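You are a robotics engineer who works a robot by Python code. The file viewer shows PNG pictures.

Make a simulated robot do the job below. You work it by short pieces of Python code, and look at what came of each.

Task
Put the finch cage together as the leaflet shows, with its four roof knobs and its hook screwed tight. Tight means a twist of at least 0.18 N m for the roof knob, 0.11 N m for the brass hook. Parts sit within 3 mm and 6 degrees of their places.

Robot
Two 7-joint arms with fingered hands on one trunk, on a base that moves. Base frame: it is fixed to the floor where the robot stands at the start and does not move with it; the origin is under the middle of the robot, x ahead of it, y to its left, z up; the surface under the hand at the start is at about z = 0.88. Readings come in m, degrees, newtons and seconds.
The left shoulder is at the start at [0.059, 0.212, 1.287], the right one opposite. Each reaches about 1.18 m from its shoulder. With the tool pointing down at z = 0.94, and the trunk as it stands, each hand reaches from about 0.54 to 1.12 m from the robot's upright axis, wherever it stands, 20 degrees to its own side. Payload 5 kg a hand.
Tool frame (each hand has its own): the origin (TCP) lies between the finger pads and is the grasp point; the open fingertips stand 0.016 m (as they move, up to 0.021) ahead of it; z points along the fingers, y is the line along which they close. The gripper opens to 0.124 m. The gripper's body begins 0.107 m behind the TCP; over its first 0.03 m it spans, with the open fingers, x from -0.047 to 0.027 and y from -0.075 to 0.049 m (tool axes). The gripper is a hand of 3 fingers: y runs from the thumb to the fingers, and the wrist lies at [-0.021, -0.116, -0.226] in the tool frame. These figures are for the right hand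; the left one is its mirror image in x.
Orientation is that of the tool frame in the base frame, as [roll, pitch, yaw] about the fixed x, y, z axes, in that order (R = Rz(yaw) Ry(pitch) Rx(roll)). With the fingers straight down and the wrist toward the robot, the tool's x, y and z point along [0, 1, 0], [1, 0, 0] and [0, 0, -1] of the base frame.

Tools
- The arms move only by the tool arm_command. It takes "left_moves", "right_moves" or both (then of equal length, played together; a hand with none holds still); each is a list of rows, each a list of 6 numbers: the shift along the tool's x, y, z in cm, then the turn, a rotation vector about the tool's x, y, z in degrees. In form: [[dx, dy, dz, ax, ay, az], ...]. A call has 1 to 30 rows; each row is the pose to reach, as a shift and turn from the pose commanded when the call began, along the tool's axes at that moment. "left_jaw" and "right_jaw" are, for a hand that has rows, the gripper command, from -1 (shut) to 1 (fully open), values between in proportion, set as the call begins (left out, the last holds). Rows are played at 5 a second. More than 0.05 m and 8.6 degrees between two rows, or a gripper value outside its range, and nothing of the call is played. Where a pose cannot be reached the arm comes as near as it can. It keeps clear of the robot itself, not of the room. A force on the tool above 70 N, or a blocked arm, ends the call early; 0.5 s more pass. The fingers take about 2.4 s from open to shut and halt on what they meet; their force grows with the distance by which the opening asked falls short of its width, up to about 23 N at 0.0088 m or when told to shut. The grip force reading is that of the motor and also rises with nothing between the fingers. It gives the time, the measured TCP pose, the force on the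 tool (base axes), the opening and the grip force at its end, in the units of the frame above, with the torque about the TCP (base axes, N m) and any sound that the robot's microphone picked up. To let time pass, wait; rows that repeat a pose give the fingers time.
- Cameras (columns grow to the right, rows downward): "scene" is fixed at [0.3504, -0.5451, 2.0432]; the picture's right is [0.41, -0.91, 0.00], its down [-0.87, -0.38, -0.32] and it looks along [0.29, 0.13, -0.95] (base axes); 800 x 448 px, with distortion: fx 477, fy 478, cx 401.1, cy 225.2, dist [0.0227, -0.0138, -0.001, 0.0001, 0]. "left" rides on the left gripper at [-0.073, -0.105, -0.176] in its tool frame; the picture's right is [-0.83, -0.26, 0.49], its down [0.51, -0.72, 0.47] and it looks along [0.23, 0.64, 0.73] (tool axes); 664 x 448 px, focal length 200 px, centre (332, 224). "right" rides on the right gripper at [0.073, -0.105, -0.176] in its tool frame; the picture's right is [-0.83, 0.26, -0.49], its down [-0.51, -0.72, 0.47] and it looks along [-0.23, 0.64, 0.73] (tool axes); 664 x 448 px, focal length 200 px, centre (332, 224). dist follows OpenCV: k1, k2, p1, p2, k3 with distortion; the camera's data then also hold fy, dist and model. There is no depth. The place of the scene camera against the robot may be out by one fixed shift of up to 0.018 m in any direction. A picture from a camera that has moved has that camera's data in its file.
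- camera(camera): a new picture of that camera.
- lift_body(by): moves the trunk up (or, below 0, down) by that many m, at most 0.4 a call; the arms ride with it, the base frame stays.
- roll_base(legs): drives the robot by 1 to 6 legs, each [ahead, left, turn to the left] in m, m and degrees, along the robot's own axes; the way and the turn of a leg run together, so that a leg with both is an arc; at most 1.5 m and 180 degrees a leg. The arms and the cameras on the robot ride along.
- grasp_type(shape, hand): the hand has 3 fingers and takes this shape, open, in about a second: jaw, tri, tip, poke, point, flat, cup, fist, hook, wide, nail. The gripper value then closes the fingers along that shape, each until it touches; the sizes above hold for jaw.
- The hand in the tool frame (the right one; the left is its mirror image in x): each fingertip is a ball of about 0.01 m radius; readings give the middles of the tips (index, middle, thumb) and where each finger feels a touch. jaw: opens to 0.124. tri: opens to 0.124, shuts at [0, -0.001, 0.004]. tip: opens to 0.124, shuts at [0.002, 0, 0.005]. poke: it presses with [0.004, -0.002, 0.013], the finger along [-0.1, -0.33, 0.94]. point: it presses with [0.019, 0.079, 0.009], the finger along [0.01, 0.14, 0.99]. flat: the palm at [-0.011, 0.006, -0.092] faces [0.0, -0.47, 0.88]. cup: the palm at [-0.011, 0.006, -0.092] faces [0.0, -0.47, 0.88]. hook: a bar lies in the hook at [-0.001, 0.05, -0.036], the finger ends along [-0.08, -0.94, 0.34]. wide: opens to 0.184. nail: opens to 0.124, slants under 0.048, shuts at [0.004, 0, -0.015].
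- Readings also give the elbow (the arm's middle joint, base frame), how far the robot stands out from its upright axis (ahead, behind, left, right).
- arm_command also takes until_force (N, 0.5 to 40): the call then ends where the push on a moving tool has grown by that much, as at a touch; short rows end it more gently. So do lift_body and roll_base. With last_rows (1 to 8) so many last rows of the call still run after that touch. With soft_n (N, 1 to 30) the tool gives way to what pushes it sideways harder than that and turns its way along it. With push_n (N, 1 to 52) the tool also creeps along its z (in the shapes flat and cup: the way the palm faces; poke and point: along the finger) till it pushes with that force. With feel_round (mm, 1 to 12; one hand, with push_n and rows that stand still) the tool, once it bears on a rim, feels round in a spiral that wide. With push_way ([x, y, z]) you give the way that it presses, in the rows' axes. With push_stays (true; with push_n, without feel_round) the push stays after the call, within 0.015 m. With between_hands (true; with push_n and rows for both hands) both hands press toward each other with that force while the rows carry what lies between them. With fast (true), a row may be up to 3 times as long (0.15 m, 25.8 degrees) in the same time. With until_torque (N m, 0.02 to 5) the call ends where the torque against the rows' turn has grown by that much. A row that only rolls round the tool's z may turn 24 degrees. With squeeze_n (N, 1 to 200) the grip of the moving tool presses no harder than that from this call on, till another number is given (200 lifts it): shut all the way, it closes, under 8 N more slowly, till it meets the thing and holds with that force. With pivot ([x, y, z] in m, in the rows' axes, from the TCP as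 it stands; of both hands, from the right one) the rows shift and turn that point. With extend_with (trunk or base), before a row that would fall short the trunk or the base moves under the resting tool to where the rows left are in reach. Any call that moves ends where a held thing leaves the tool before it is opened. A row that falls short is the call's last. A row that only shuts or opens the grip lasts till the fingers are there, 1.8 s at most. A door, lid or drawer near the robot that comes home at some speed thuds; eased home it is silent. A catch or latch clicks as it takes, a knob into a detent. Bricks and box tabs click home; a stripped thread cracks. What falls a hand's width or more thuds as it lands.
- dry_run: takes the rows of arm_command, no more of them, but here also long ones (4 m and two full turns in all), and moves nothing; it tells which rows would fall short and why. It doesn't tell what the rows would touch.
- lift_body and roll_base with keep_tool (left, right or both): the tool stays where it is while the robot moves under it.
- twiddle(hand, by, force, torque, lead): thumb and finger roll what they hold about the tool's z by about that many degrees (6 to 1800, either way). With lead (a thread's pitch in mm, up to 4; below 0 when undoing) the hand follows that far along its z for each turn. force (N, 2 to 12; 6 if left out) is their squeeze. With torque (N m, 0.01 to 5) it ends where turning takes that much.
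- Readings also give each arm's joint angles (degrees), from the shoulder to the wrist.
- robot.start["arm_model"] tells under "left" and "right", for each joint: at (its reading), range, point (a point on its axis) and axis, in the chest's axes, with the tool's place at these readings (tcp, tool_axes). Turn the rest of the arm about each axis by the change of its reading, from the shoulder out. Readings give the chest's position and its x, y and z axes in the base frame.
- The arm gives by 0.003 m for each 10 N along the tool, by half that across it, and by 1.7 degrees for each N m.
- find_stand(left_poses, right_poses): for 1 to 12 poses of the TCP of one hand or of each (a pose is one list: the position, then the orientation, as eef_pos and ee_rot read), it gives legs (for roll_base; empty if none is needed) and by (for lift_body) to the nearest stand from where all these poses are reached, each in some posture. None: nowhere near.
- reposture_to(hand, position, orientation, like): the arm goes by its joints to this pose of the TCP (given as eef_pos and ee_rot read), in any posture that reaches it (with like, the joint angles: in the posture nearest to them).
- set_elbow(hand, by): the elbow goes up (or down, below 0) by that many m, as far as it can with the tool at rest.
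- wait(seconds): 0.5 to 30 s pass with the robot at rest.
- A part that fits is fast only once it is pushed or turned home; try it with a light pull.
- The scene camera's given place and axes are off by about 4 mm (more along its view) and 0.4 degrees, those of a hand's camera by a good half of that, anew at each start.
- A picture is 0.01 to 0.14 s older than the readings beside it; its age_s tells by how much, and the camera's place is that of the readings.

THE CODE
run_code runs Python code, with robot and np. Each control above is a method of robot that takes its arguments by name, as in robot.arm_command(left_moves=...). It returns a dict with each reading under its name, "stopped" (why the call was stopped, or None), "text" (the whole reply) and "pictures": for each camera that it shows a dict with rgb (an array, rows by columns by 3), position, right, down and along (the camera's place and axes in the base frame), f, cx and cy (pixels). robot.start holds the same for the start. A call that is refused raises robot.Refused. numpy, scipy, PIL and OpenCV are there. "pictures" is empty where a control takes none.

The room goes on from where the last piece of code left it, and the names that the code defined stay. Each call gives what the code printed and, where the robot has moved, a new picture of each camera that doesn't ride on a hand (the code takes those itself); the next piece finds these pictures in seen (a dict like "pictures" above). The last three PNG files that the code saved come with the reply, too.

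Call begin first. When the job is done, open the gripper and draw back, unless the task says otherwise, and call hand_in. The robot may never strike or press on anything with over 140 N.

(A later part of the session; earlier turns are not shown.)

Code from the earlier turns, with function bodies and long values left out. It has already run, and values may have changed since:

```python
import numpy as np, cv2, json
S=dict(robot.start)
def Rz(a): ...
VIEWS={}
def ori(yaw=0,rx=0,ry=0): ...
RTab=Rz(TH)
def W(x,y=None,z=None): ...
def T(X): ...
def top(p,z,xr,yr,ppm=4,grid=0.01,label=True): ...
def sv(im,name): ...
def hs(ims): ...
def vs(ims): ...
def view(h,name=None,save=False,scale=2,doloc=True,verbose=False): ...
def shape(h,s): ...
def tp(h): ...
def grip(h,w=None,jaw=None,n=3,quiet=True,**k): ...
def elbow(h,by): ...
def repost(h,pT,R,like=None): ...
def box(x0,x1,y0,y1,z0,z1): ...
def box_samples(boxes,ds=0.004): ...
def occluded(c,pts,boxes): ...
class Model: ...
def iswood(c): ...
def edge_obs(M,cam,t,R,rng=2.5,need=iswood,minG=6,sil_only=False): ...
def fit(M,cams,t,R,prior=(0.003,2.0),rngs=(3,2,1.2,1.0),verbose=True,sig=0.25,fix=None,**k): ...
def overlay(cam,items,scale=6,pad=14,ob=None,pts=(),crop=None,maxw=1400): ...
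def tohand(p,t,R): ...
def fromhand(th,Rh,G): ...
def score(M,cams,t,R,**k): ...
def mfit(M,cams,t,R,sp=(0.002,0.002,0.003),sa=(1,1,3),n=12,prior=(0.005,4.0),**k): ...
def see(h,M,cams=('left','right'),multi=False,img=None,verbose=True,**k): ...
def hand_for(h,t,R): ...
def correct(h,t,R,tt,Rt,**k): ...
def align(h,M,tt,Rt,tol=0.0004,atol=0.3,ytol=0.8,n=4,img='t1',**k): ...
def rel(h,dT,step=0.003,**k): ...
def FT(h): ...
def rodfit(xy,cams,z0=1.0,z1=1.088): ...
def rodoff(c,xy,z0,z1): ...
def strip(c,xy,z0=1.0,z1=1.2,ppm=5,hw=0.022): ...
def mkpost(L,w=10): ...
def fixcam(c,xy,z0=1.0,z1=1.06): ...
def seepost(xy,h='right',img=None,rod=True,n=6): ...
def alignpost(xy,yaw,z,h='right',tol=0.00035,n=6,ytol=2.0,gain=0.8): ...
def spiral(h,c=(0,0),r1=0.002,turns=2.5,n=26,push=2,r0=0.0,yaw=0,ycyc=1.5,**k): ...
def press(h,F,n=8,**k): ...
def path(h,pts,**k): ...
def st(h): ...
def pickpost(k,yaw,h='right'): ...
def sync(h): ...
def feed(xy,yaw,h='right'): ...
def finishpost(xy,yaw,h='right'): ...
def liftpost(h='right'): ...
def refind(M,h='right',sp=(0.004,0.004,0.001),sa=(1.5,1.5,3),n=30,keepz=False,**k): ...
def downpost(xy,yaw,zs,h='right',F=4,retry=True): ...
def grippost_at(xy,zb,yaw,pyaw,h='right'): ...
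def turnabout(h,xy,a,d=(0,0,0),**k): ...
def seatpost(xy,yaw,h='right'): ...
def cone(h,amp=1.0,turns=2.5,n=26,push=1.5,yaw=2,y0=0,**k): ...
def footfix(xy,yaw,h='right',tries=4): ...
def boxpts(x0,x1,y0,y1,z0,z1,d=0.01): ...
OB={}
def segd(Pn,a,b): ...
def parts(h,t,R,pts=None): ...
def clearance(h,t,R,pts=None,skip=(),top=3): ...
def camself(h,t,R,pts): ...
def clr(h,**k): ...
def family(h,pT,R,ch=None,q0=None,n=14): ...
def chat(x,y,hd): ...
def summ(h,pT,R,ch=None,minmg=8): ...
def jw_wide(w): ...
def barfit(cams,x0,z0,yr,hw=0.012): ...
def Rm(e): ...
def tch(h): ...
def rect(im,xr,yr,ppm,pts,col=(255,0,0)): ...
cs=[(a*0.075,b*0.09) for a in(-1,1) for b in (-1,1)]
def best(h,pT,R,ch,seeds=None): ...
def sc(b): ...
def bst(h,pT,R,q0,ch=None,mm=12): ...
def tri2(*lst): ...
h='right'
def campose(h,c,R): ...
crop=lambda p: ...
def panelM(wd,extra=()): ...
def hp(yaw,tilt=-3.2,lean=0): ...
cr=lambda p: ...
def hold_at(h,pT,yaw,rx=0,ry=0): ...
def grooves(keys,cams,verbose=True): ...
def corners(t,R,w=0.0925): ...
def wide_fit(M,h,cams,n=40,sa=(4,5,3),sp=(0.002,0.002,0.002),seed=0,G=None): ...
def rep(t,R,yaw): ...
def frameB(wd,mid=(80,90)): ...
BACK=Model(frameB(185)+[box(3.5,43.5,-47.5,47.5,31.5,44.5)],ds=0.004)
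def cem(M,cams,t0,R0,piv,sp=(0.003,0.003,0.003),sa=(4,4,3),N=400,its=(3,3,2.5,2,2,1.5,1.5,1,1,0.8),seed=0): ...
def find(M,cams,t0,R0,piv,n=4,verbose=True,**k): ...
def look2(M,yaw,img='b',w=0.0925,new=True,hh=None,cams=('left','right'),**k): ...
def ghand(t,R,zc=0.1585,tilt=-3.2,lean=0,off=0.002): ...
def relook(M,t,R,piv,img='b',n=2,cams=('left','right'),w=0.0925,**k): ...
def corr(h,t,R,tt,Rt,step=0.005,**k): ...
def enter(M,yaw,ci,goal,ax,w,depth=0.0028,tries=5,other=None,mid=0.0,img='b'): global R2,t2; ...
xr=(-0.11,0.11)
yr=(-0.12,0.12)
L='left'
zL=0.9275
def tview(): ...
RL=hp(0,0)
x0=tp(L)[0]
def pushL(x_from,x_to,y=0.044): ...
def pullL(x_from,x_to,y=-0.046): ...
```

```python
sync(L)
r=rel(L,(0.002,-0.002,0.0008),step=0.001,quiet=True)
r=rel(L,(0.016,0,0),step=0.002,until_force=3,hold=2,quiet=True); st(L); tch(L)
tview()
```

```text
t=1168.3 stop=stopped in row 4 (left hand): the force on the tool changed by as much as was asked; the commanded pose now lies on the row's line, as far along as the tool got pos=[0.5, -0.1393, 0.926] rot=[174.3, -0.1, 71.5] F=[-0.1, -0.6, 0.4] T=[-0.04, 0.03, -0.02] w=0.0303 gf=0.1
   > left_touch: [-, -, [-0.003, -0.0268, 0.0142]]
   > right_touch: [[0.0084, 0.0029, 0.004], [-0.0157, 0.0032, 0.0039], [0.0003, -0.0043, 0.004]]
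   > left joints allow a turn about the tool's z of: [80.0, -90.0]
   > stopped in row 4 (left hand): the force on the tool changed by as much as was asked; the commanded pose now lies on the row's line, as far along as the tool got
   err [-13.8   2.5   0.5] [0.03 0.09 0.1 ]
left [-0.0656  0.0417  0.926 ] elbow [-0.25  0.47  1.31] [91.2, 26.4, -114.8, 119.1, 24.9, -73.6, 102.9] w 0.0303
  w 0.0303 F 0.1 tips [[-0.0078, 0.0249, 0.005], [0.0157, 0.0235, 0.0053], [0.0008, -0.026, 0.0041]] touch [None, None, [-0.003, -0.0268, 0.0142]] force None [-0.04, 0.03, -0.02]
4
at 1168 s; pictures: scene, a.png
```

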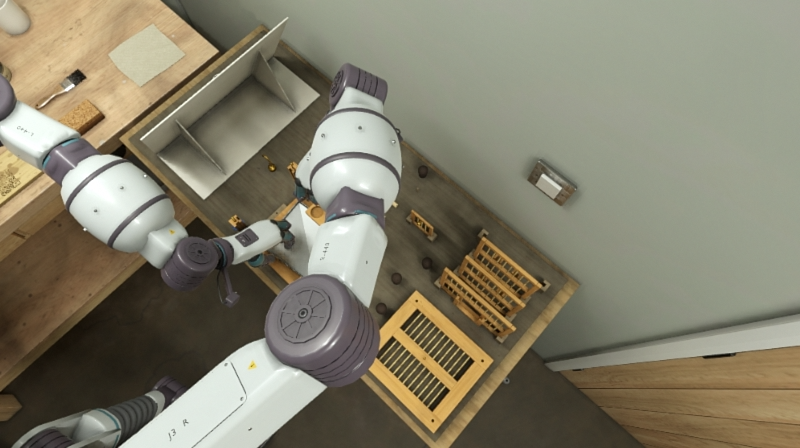

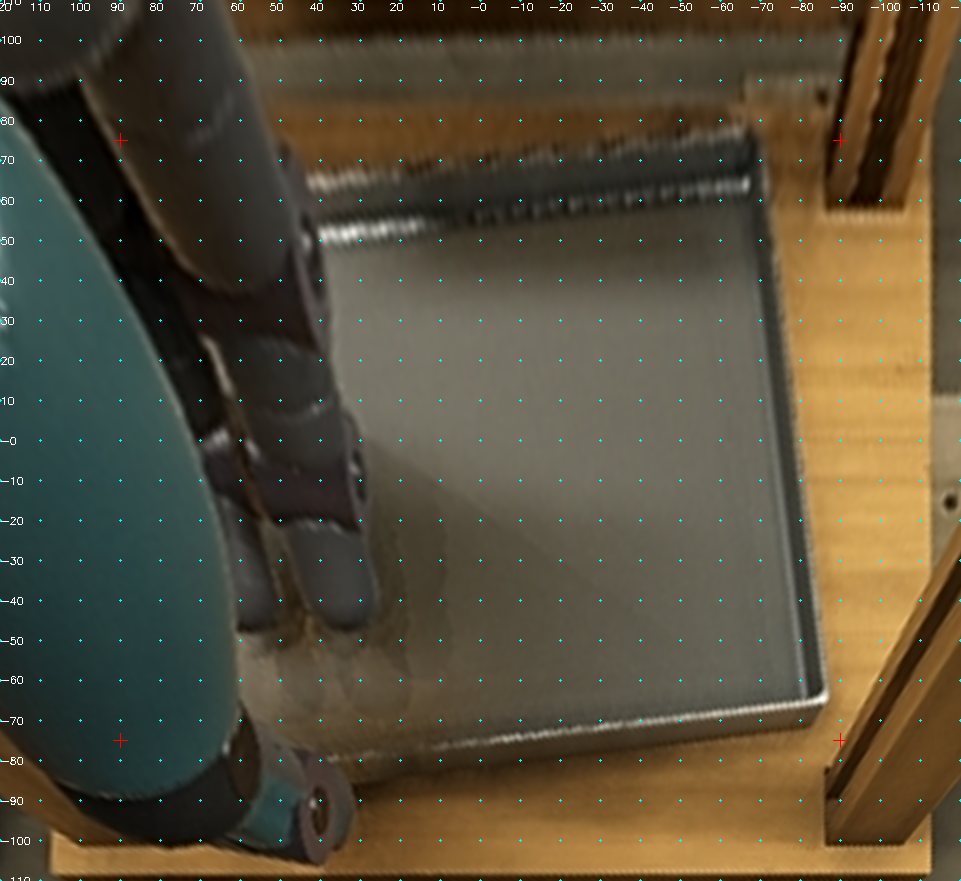

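```python
sync(L)
r=rel(L,(0.001,0,0.0012),step=0.001,quiet=True)
r=rel(L,(0.013,0,0),step=0.002,until_force=6,hold=2,quiet=True); st(L); tch(L)
tview()
```

```text
left [-0.0518  0.0439  0.9266] elbow [-0.25  0.47  1.3 ] [91.3, 26.3, -114.2, 117.5, 25.5, -72.4, 101.8] w 0.0304
  w 0.0304 F 0.1 tips [[-0.0078, 0.0249, 0.005], [0.0157, 0.0235, 0.0053], [-0.0005, -0.0258, 0.0043]] touch [None, None, [0.0009, -0.0168, 0.0085]] force [0.17, -0.32, 0.48] [-0.03, 0.01, 0.03]
5
at 1171 s; pictures: scene, a.png
```

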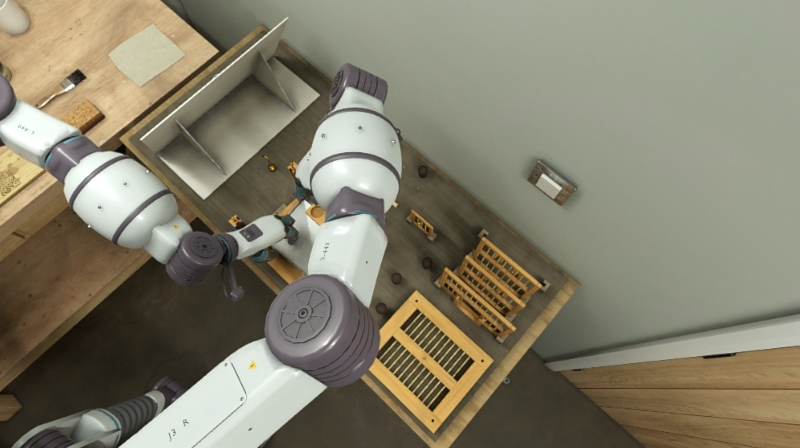

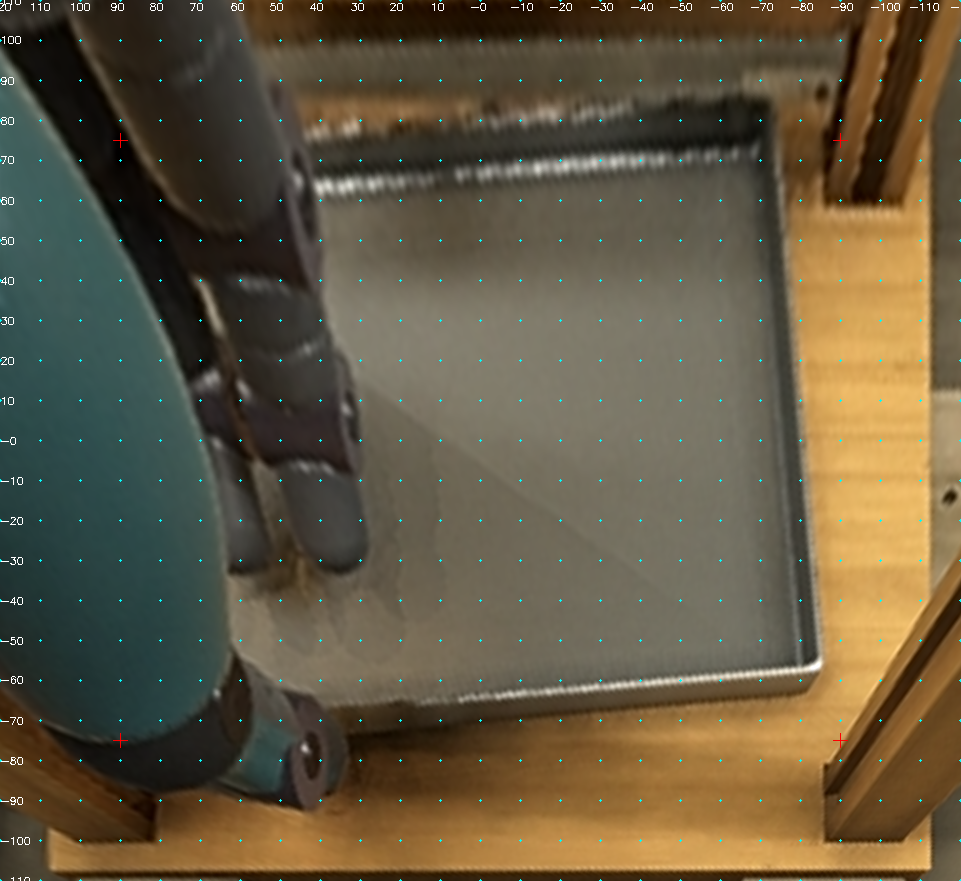

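```python
def pullL(x_from,x_to,y=-0.048):
    R=hp(0,0)
    r=path(L,[(tp(L)+[0,0,0.016],R),((x_from+0.006-0.014,y,0.943),R),((x_from+0.006-0.014,y,0.931),R)],step=0.012,astep=3,hold=1); clr(L)
    r=rel(L,(0,0,-0.008),step=0.0015,until_force=2,quiet=True); print(tp(L)); sync(L)
    if r['stopped']: rel(L,(0,0,0.0006),step=0.001,hold=1,quiet=True)
    r=rel(L,(x_to-0.0165-tp(L)[0],0,0),step=0.002,until_force=6,hold=2,quiet=True); st(L); tch(L)
rel(L,(-0.003,0,0),step=0.002,quiet=True)
pullL(-0.059,-0.077)
tview(); tch(h)
```

```text
clear left [(0.017, 'palm', 'postNR'), (0.043, 'wrist', 'postNR'), (0.064, 'cam', 'postNR')] camself 0.162
t=1176.0 stop=stopped in row 5 (left hand): the force on the tool changed by as much as was asked; the commanded pose now lies on the row's line, as far along as the tool got pos=[0.4706, -0.2234, 0.9259] rot=[-179.9, 0.2, 71.6] F=[-0.4, 0.4, 0.5] T=[-0.01, -0.01, 0.02] w=0.0303 gf=0.1
   > left_touch: [[-0.0143, 0.0261, 0.0156], -, -]
   > right_touch: [[0.0094, 0.0034, 0.0037], [-0.0155, 0.0038, 0.0033], [0.0005, -0.0046, 0.0034]]
   > left joints allow a turn about the tool's z of: [70.0, -90.0]
   > stopped in row 5 (left hand): the force on the tool changed by as much as was asked; the commanded pose now lies on the row's line, as far along as the tool got
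   err [0.4 0.5 2.9] [-0.16  0.16  0.08]
[-0.0668 -0.0474  0.9259]
left [-0.0937 -0.0479  0.927 ] elbow [-0.21  0.39  1.29] [89.9, 16.3, -111.2, 115.8, 34.2, -78.5, 103.7] w 0.0304
  w 0.0304 F 0.0 tips [[-0.0075, 0.0236, 0.0056], [0.016, 0.0246, 0.0054], [-0.0005, -0.0258, 0.0043]] touch [None, [0.0155, 0.0172, 0.01], None] force [0.39, 0.03, -0.29] [0.0, -0.01, -0.03]
5
  w 0.0044 F 12.7 tips [[0.0069, 0.0094, 0.005], [-0.0156, 0.0105, 0.0047], [0.0, -0.0127, 0.0031]] touch [[0.0086, 0.0023, 0.0042], [-0.0143, 0.003, 0.0036], [0.0003, -0.0051, 0.0032]] force [-0.3, -0.2, -0.61] [-0.01, 0.02, -0.02]
at 1180 s; pictures: scene, a.png
```

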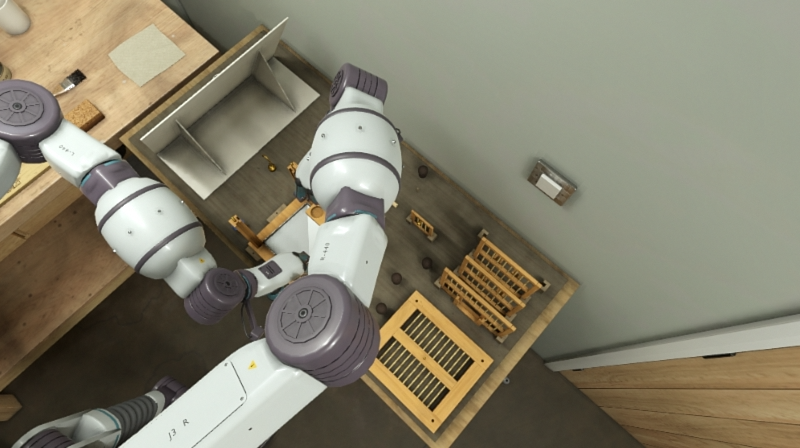

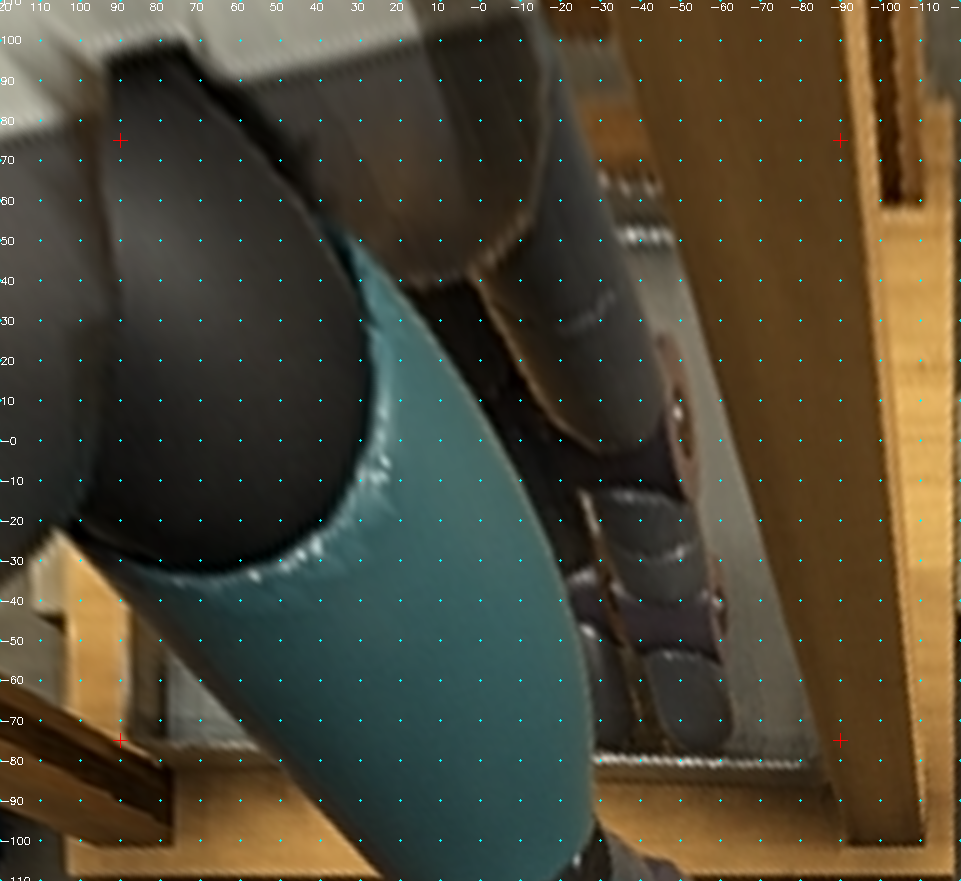

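```python
R=hp(0,-6)
r=path(L,[(tp(L)+[0.003,0,0.003],hp(0,0)),((-0.072,-0.040,0.9295),R),((-0.070,-0.040,0.9272),R)],step=0.003,astep=2,hold=1,until_force=6); st(L); tch(L)
r=rel(L,(-0.0735+0.0168-tp(L)[0],0,0),step=0.002,until_force=6,hold=2,quiet=True); st(L); tch(L)
r=path(L,[(tp(L)+[-0.004,0,0.004],R),((-0.06,0.0,0.97),R),((-0.03,0.045,1.10),hp(-20,0))],step=0.015,hold=2); st(L); clr(L)
tview()
```

```text
left [-0.0699 -0.0392  0.9272] elbow [-0.22  0.39  1.3 ] [90.3, 16.4, -113.3, 115.4, 27.5, -78.8, 105.9] w 0.0298
  w 0.0298 F 0.2 tips [[-0.0075, 0.0236, 0.0056], [0.016, 0.0246, 0.0054], [-0.0005, -0.0258, 0.0043]] touch None force None [0.0, 0.0, 0.02]
left [-0.0565 -0.0398  0.9278] elbow [-0.21  0.39  1.3 ] [90.3, 16.2, -112.7, 113.7, 28.0, -77.7, 104.7] w 0.0298
  w 0.0298 F 0.0 tips [[-0.0075, 0.0236, 0.0056], [0.016, 0.0246, 0.0054], [-0.0005, -0.0258, 0.0043]] touch None force [-0.21, 0.2, -0.12] [0.03, 0.02, 0.02]
left [-0.0295  0.0445  1.1009] elbow [-0.27  0.51  1.45] [109.3, 31.6, -109.0, 118.3, 56.1, -56.6, 70.8] w 0.0298
  clear left [(0.111, 'palm', 'postNL'), (0.118, 'palm', 'postFL'), (0.137, 'wrist', 'postNL')] camself 0.153
6
at 1189 s; pictures: scene, a.png
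```

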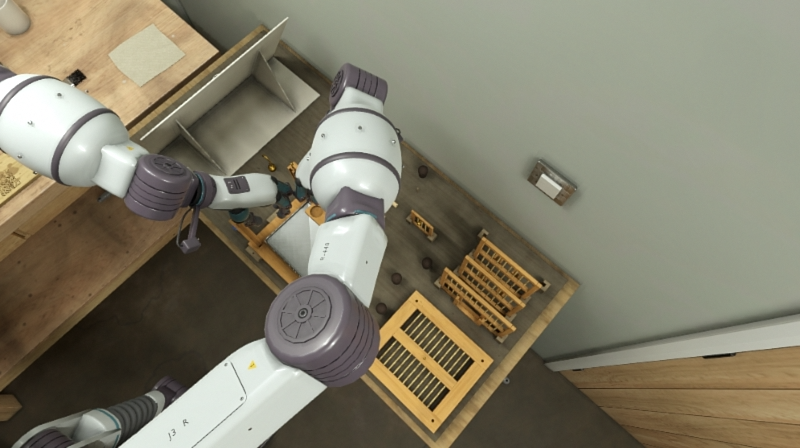

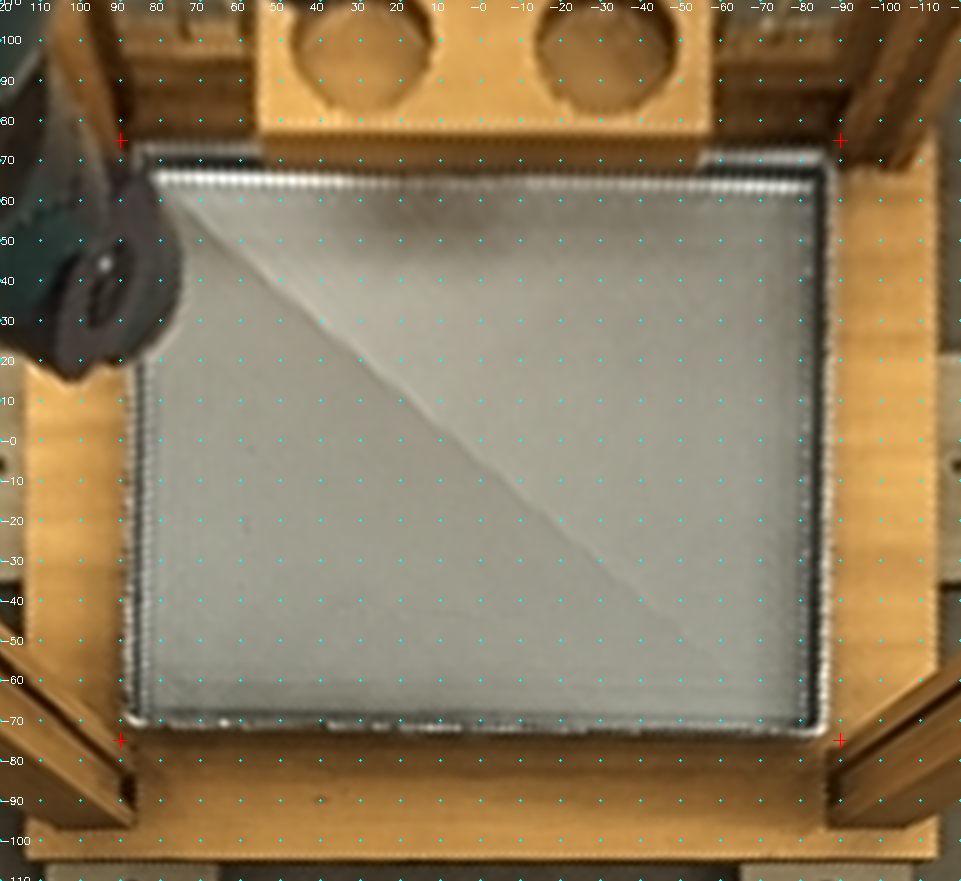

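```python
r=path(L,[((-0.05,0.05,1.14),hp(-20,0)),((-0.06,0.16,1.15),ori(-35))],step=0.02,hold=0); st(L)
r=rel(h,(0,0,-0.03),step=0.003,until_force=3,quiet=True); st(h); tch(h)
t2,R2=relook(BACK,W(0.0847,0,0.9073),RTab@Rz(180),W(0.0847,0,1.0),n=1,sa=(0.5,0.5,0.5),sp=(0.001,0.001,0.002))
```

```text
left [-0.0613  0.1603  1.1496] elbow [-0.38  0.6   1.46] [115.2, 48.9, -110.0, 122.5, 73.4, -46.3, 37.3] w 0.0298
t=1193.7 stop=stopped in row 10 (right hand): the force on the tool changed by as much as was asked; the commanded pose now lies on the row's line, as far along as the tool got pos=[0.6295, -0.2282, 1.0685] rot=[174.9, 3.6, -110.5] F=[-0.6, -0.4, 0.3] T=[0.03, 0.02, 0.01] w=0.0038 gf=13.3
   > right_touch: [[0.0088, 0.0031, 0.0036], [-0.0145, 0.0044, 0.0052], [0.0011, -0.0045, 0.0042]]
   > right joints allow a turn about the tool's z of: [120.0, -50.0]
   > stopped in row 10 (right hand): the force on the tool changed by as much as was asked; the commanded pose now lies on the row's line, as far along as the tool got
   err [ 0.6 -0.1  9.3] [ 0.05  0.15 -0.2 ]
right [ 0.0854 -0.0016  1.0685] elbow [-0.11 -0.28  1.41] [104.1, 22.2, -115.6, 60.7, 138.7, -100.8, -136.7] w 0.0038
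  w 0.0038 F 13.3 tips [[0.0089, 0.0102, 0.0045], [-0.0149, 0.0108, 0.0053], [0.0, -0.0127, 0.0031]] touch [[0.0088, 0.0031, 0.0036], [-0.0145, 0.0044, 0.0052], [0.0011, -0.0045, 0.0042]] force None [0.03, 0.02, 0.01]
  scores [506, 506]  fit n [549, 479] med 0.18 d [-0.  0. -0.] [0. 0. 0.] sd [0.06 0.09 0.06] [0.04 0.03 0.03]
  obj [0.085  0.     0.9066] [  -0.06    0.09 -179.88]
  corners [array([ 84.8,  92.5, 906.7]), array([ 85.2, -92.5, 906.5])]
  top centre in tool [-0.0015  0.     -0.0029] [3.54 5.22 1.95]
at 1194 s; pictures: scene, b.png
```

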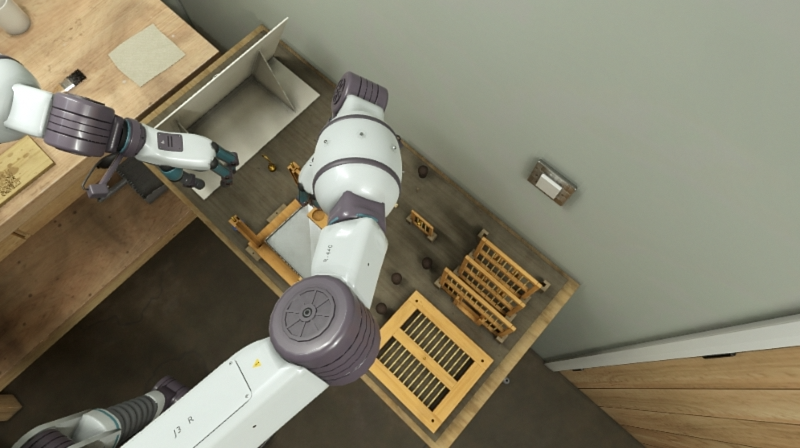

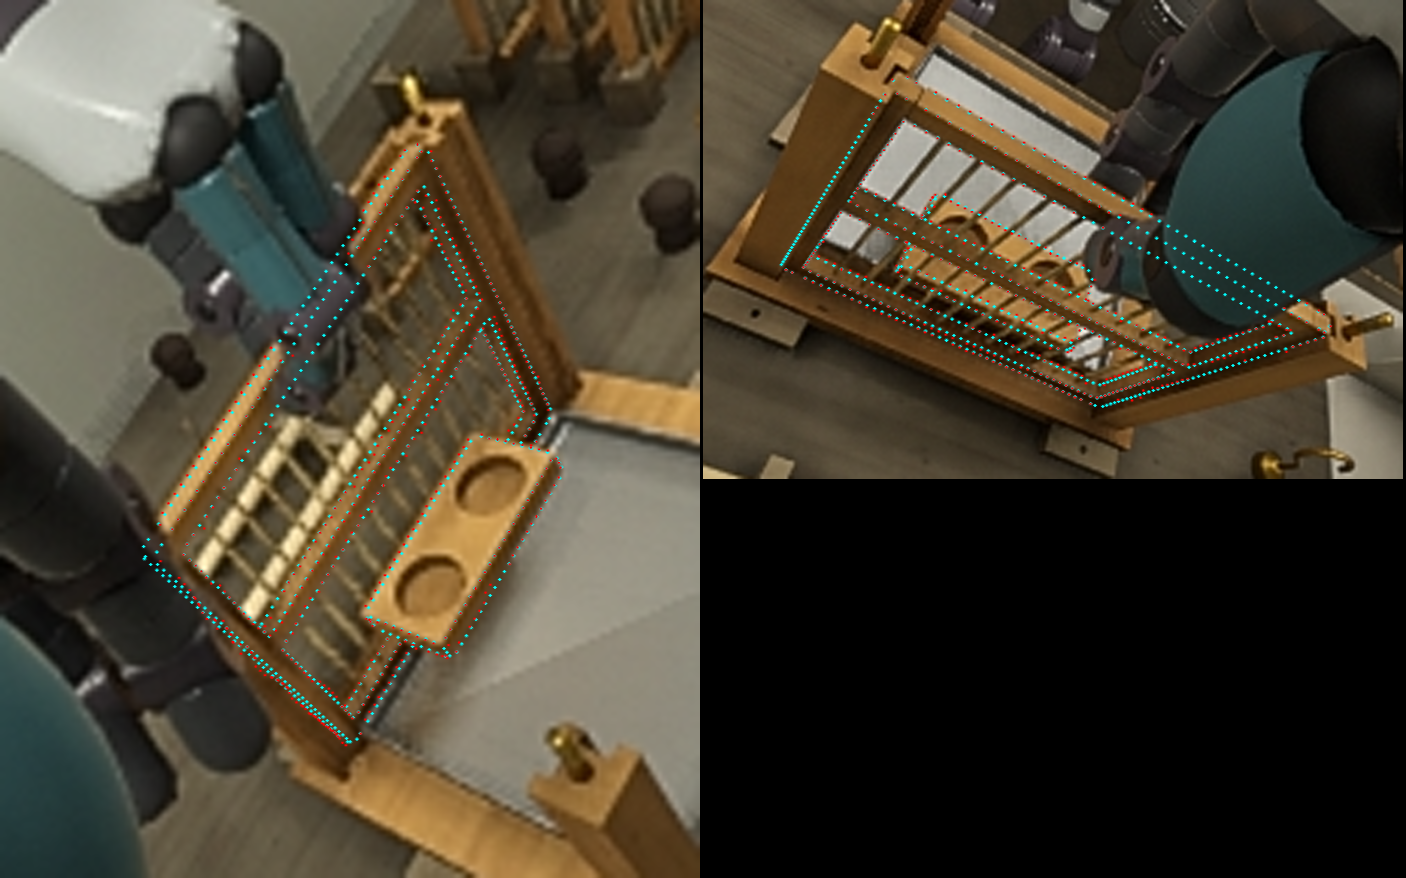

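```python
sync(h); grip(h,w=0.022,n=3,squeeze_n=200); sync(h)
r=rel(h,(0,0,0.045),step=0.006,until_force=3,quiet=True); st(h)
BK=(t2,R2)
OB['backc']=np.array([[0.085+dx,y,z] for dx in(-0.0035,0.0035) for y in np.linspace(-0.09,0.09,16) for z in np.linspace(0.91,1.072,10)])
r=path(h,[((0,0,1.12),ori(180))],step=0.03,hold=0)
elbow(h,1.52-T(S['right_elbow'])[2])
r=path(h,[((0,0,1.12),ori(100))],astep=8,hold=0); st(h); clr(h)
r=path(h,[((0.0,-0.12,1.14),ori(45))],step=0.03); st(h); clr(h)
p=view(h,'c1',save=True); print(p.get('nloc'))
```

```text
right [ 0.0861 -0.0012  1.1126] elbow [-0.11 -0.28  1.43] [106.7, 22.8, -114.4, 61.8, 139.7, -103.1, -134.8] w 0.0216
elbow None [-0.1352 -0.3031  1.5197] [120.0, 24.5, -129.0, 84.2, 145.5, -87.4, -130.9] (array([ 0.4,  0.7, -2.2]), array([0.16, 0.16, 0.18]))
right [0.0009 0.001  1.1197] elbow [-0.19 -0.47  1.47] [118.1, 46.2, -120.5, 103.3, 131.4, -45.8, -55.2] w 0.0216
  clear right [(0.135, 'palm', 'postFL'), (0.137, 'palm', 'backc'), (0.137, 'palm', 'postNL')] camself 0.051
right [ 0.0011 -0.1188  1.1389] elbow [-0.3  -0.58  1.45] [124.6, 65.5, -122.4, 121.6, 79.6, -42.8, 25.2] w 0.0216
  clear right [(0.126, 'palm', 'postFR'), (0.148, 'palm', 'backc'), (0.149, 'palm', 'postNR')] camself 0.12
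5
at 1205 s; pictures: scene, c1.png
```

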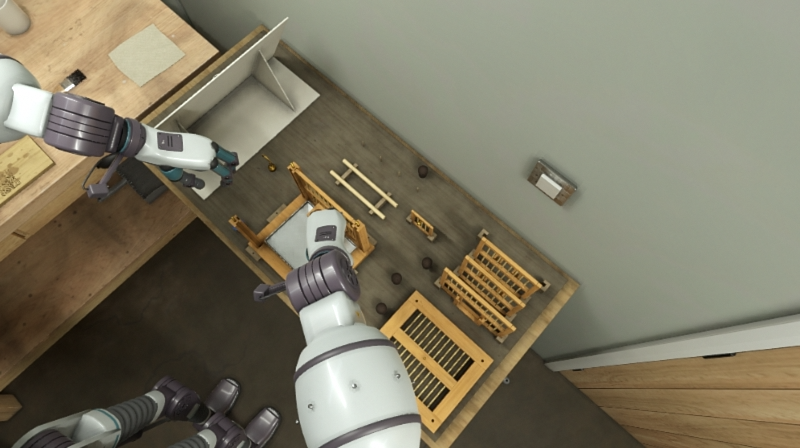

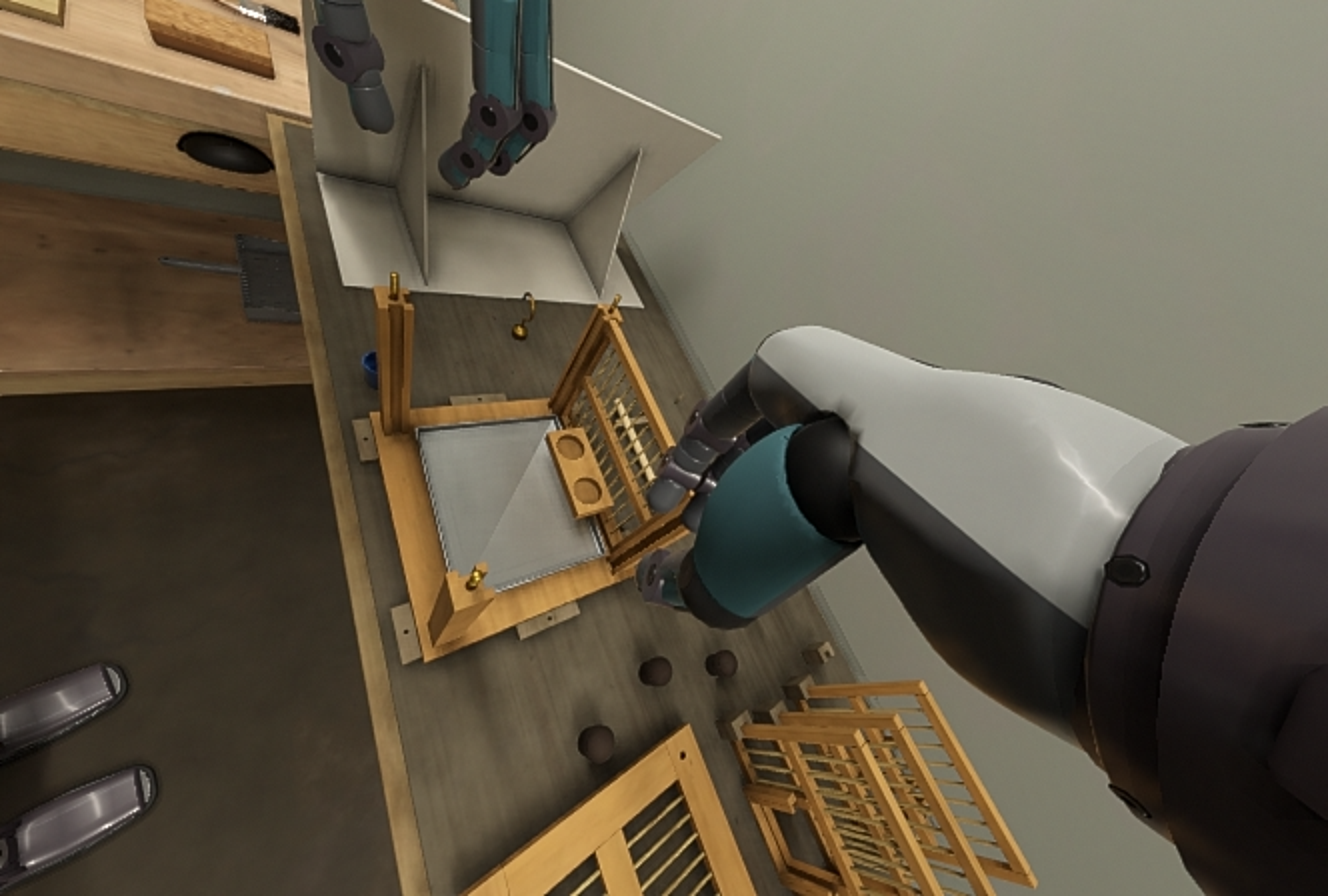

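```python
sync(L); shape(L,'tip'); sync(L); grip(L,w=0.045,n=1)
r=path(L,[((-0.03,0.215,1.06),ori(-40))],step=0.02); st(L); clr(L)
p=view(L,'b1',save=True); print(p.get('nloc'),T(p['position']))
r=path(h,[((-0.10,0.02,1.13),ori(40))],step=0.03); st(h); clr(h)
p=view(h,'b2',save=True); print(p.get('nloc'),T(p['position']))
```

```text
left [-0.0295  0.213   1.0592] elbow [-0.39  0.62  1.41] [107.7, 50.9, -113.3, 114.0, 77.1, -37.5, 19.2] w 0.0452
  clear left [(0.046, 'wrist', 'leaflet'), (0.064, 'palm', 'leaflet'), (0.08, 'fore1', 'leaflet')] camself 0.116
8 [-0.1573  0.2245  1.2363]
right [-0.099   0.0208  1.1314] elbow [-0.21 -0.5   1.48] [118.6, 50.9, -116.4, 133.7, 58.2, -53.1, 65.3] w 0.0216
  clear right [(0.122, 'palm', 'postNL'), (0.158, 'palm', 'postNR'), (0.181, 'wrist', 'postNR')] camself 0.15
5 [-0.2262  0.0093  1.3041]
at 1212 s; pictures: scene, b1.png, b2.png
```

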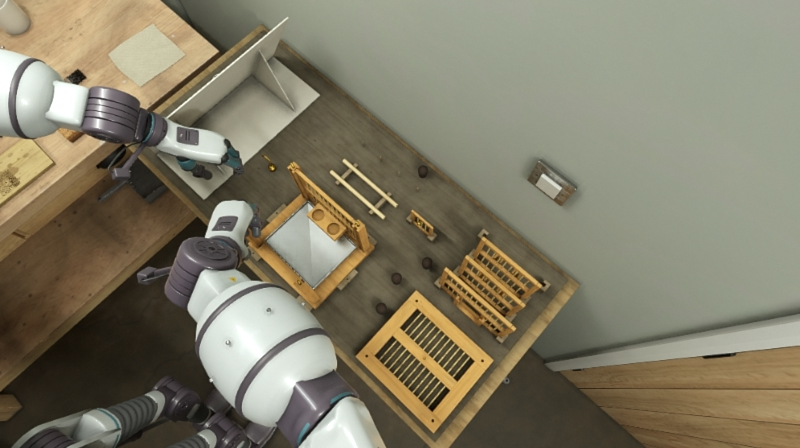

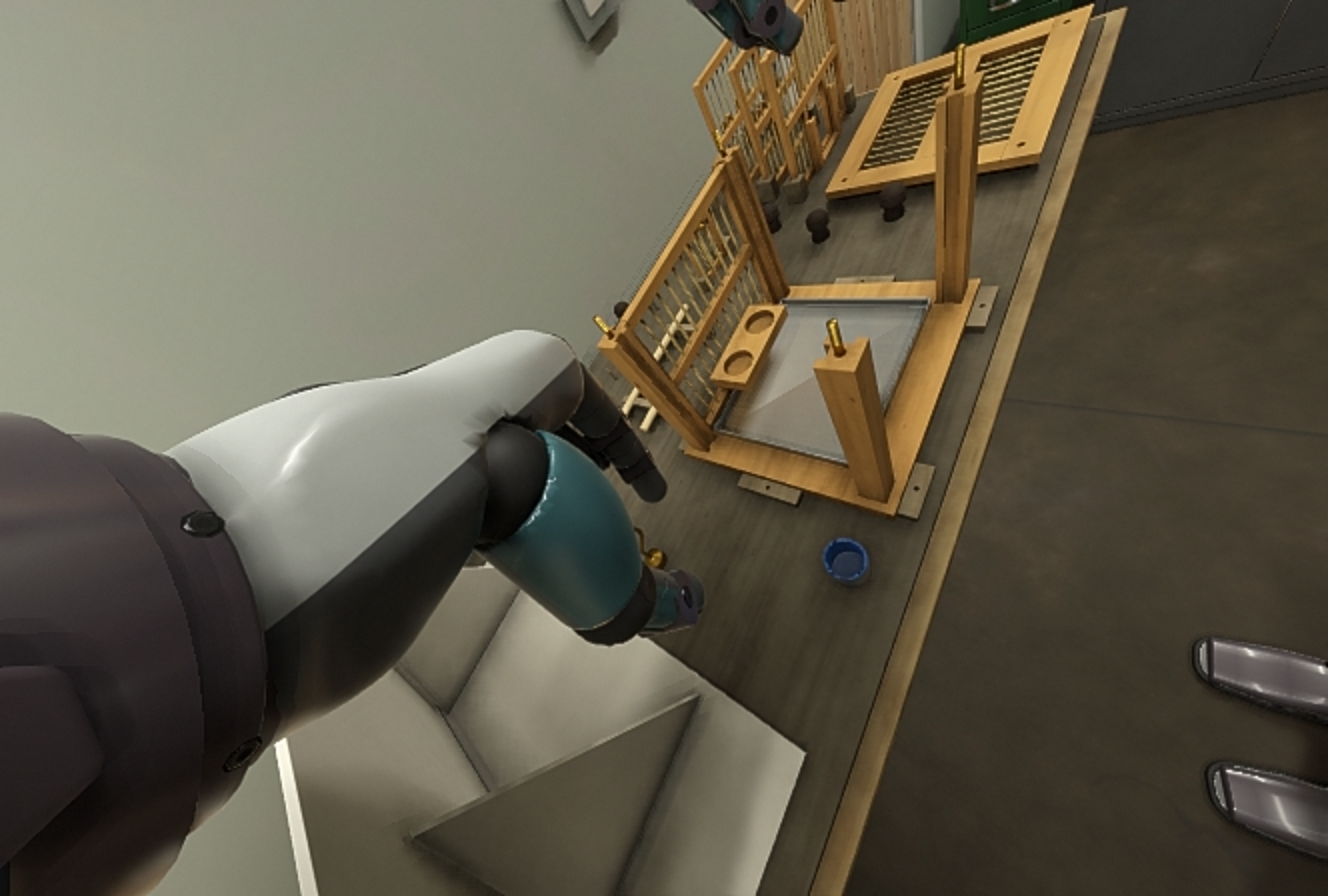

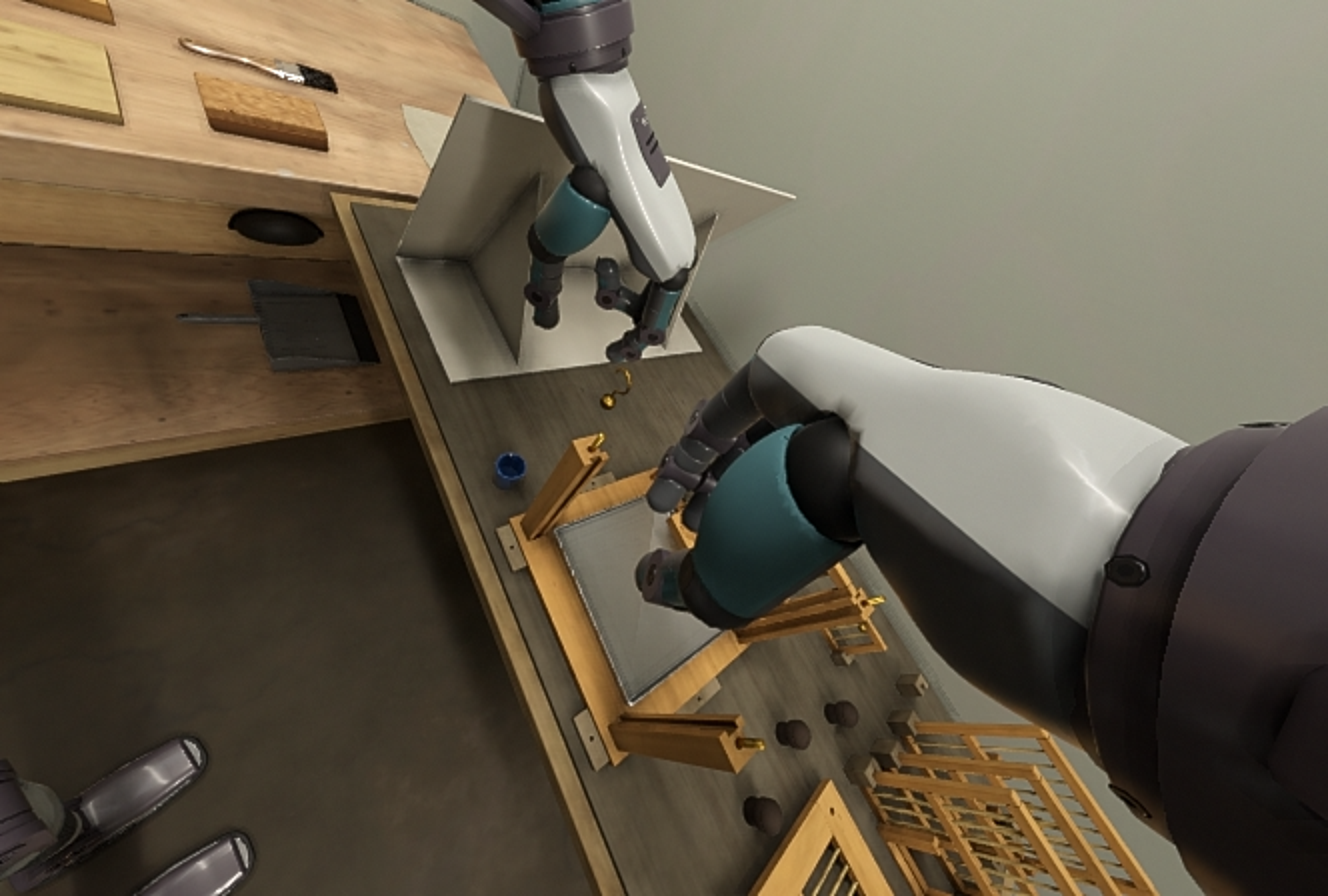

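```python
print(list(VIEWS.keys()))
X,e=tri2(('b1',846,559),('b2',510,466)); print(X,e)
xr3=(X[0]-0.03,X[0]+0.03); yr3=(X[1]-0.03,X[1]+0.03)
xr3=tuple(np.round(xr3,2)); yr3=tuple(np.round(yr3,2))
rows=[hs([top(VIEWS[k],z,xr3,yr3,ppm=6) for k in('b1','b2','t1','c1')]) for z in(0.918,0.923)]
sv(vs(rows),'a')
```

```text
['La', 'Lb', 'Lc', 'Ld', 'Ra', 'Rb', 'Rc', 'Rd', 'Re', 'left0', 'right0', 'Rf', 'Rg', 'Ri', 'Rj', 'Rk', 'Rl', 'Rm', 'Rn', 'Ro', 'Le', 'Lf', 'Lg', 'Lh', 'Li', 'Lj', 'Lk', 'Ll', 'Lm', 'h', 'left', 'right', 'last_right', 'Rp', 'C1', 'C2', 'C3', 'C4', 'C5', 'C6', 'T1', 'T2', 'r.png', 'l.png', 'r', 'l', 't1', 'k1', 'k2', 'k3', 'k4', 'k5', 'k6', 'k7', 'shelfL', 'c1', 'b1', 'b2']
[-0.0871  0.1645  0.9231] [0.4, 0.4]
at 1212 s; pictures: a.png
```

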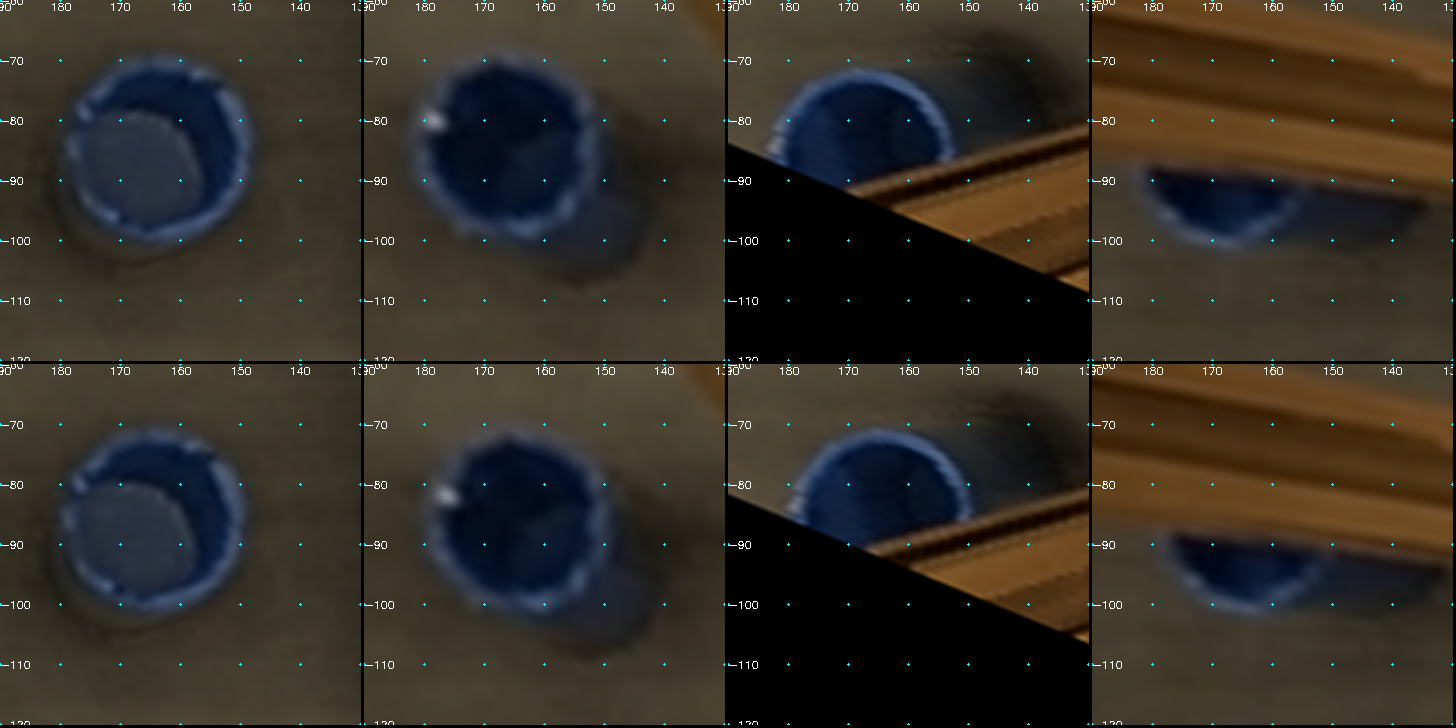

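```python
BLUE=np.array([-0.086,0.1643,0.9233])
r=path(h,[((-0.02,-0.14,1.15),ori(45))],step=0.03,hold=0)
print(summ(L,(0.17,0.60,1.15),ori(-30)),summ(L,(0.155,0.523,0.922),hp(-30,0,0)))
r=path(L,[((-0.03,0.215,1.23),ori(-40)),((0.12,0.45,1.25),ori(-30)),((0.17,0.59,1.16),ori(-30))],step=0.03); st(L); clr(L)
p=view(L,'w1',save=True); print(p.get('nloc'),T(p['position']))
```

```text
elbow z 1.25..1.46 best (1.34, 48, 6, (np.float64(0.147), 'palm', 'wall'), 0.031) elbow z 1.09..1.36 best (1.17, 55, 4, (0.051, 'palm', 'leaflet'), 0.045)
left [0.1698 0.5882 1.1603] elbow [-0.35  0.59  1.4 ] [102.5, 46.3, -98.1, 51.7, 119.0, -58.5, -41.9] w 0.0452
  clear left [(np.float64(0.147), 'palm', 'wall'), (np.float64(0.215), 'wrist', 'wall'), (0.221, 'palm', 'leaflet')] camself 0.041
None [0.0419 0.5769 1.3368]
at 1220 s; pictures: scene, w1.png
```

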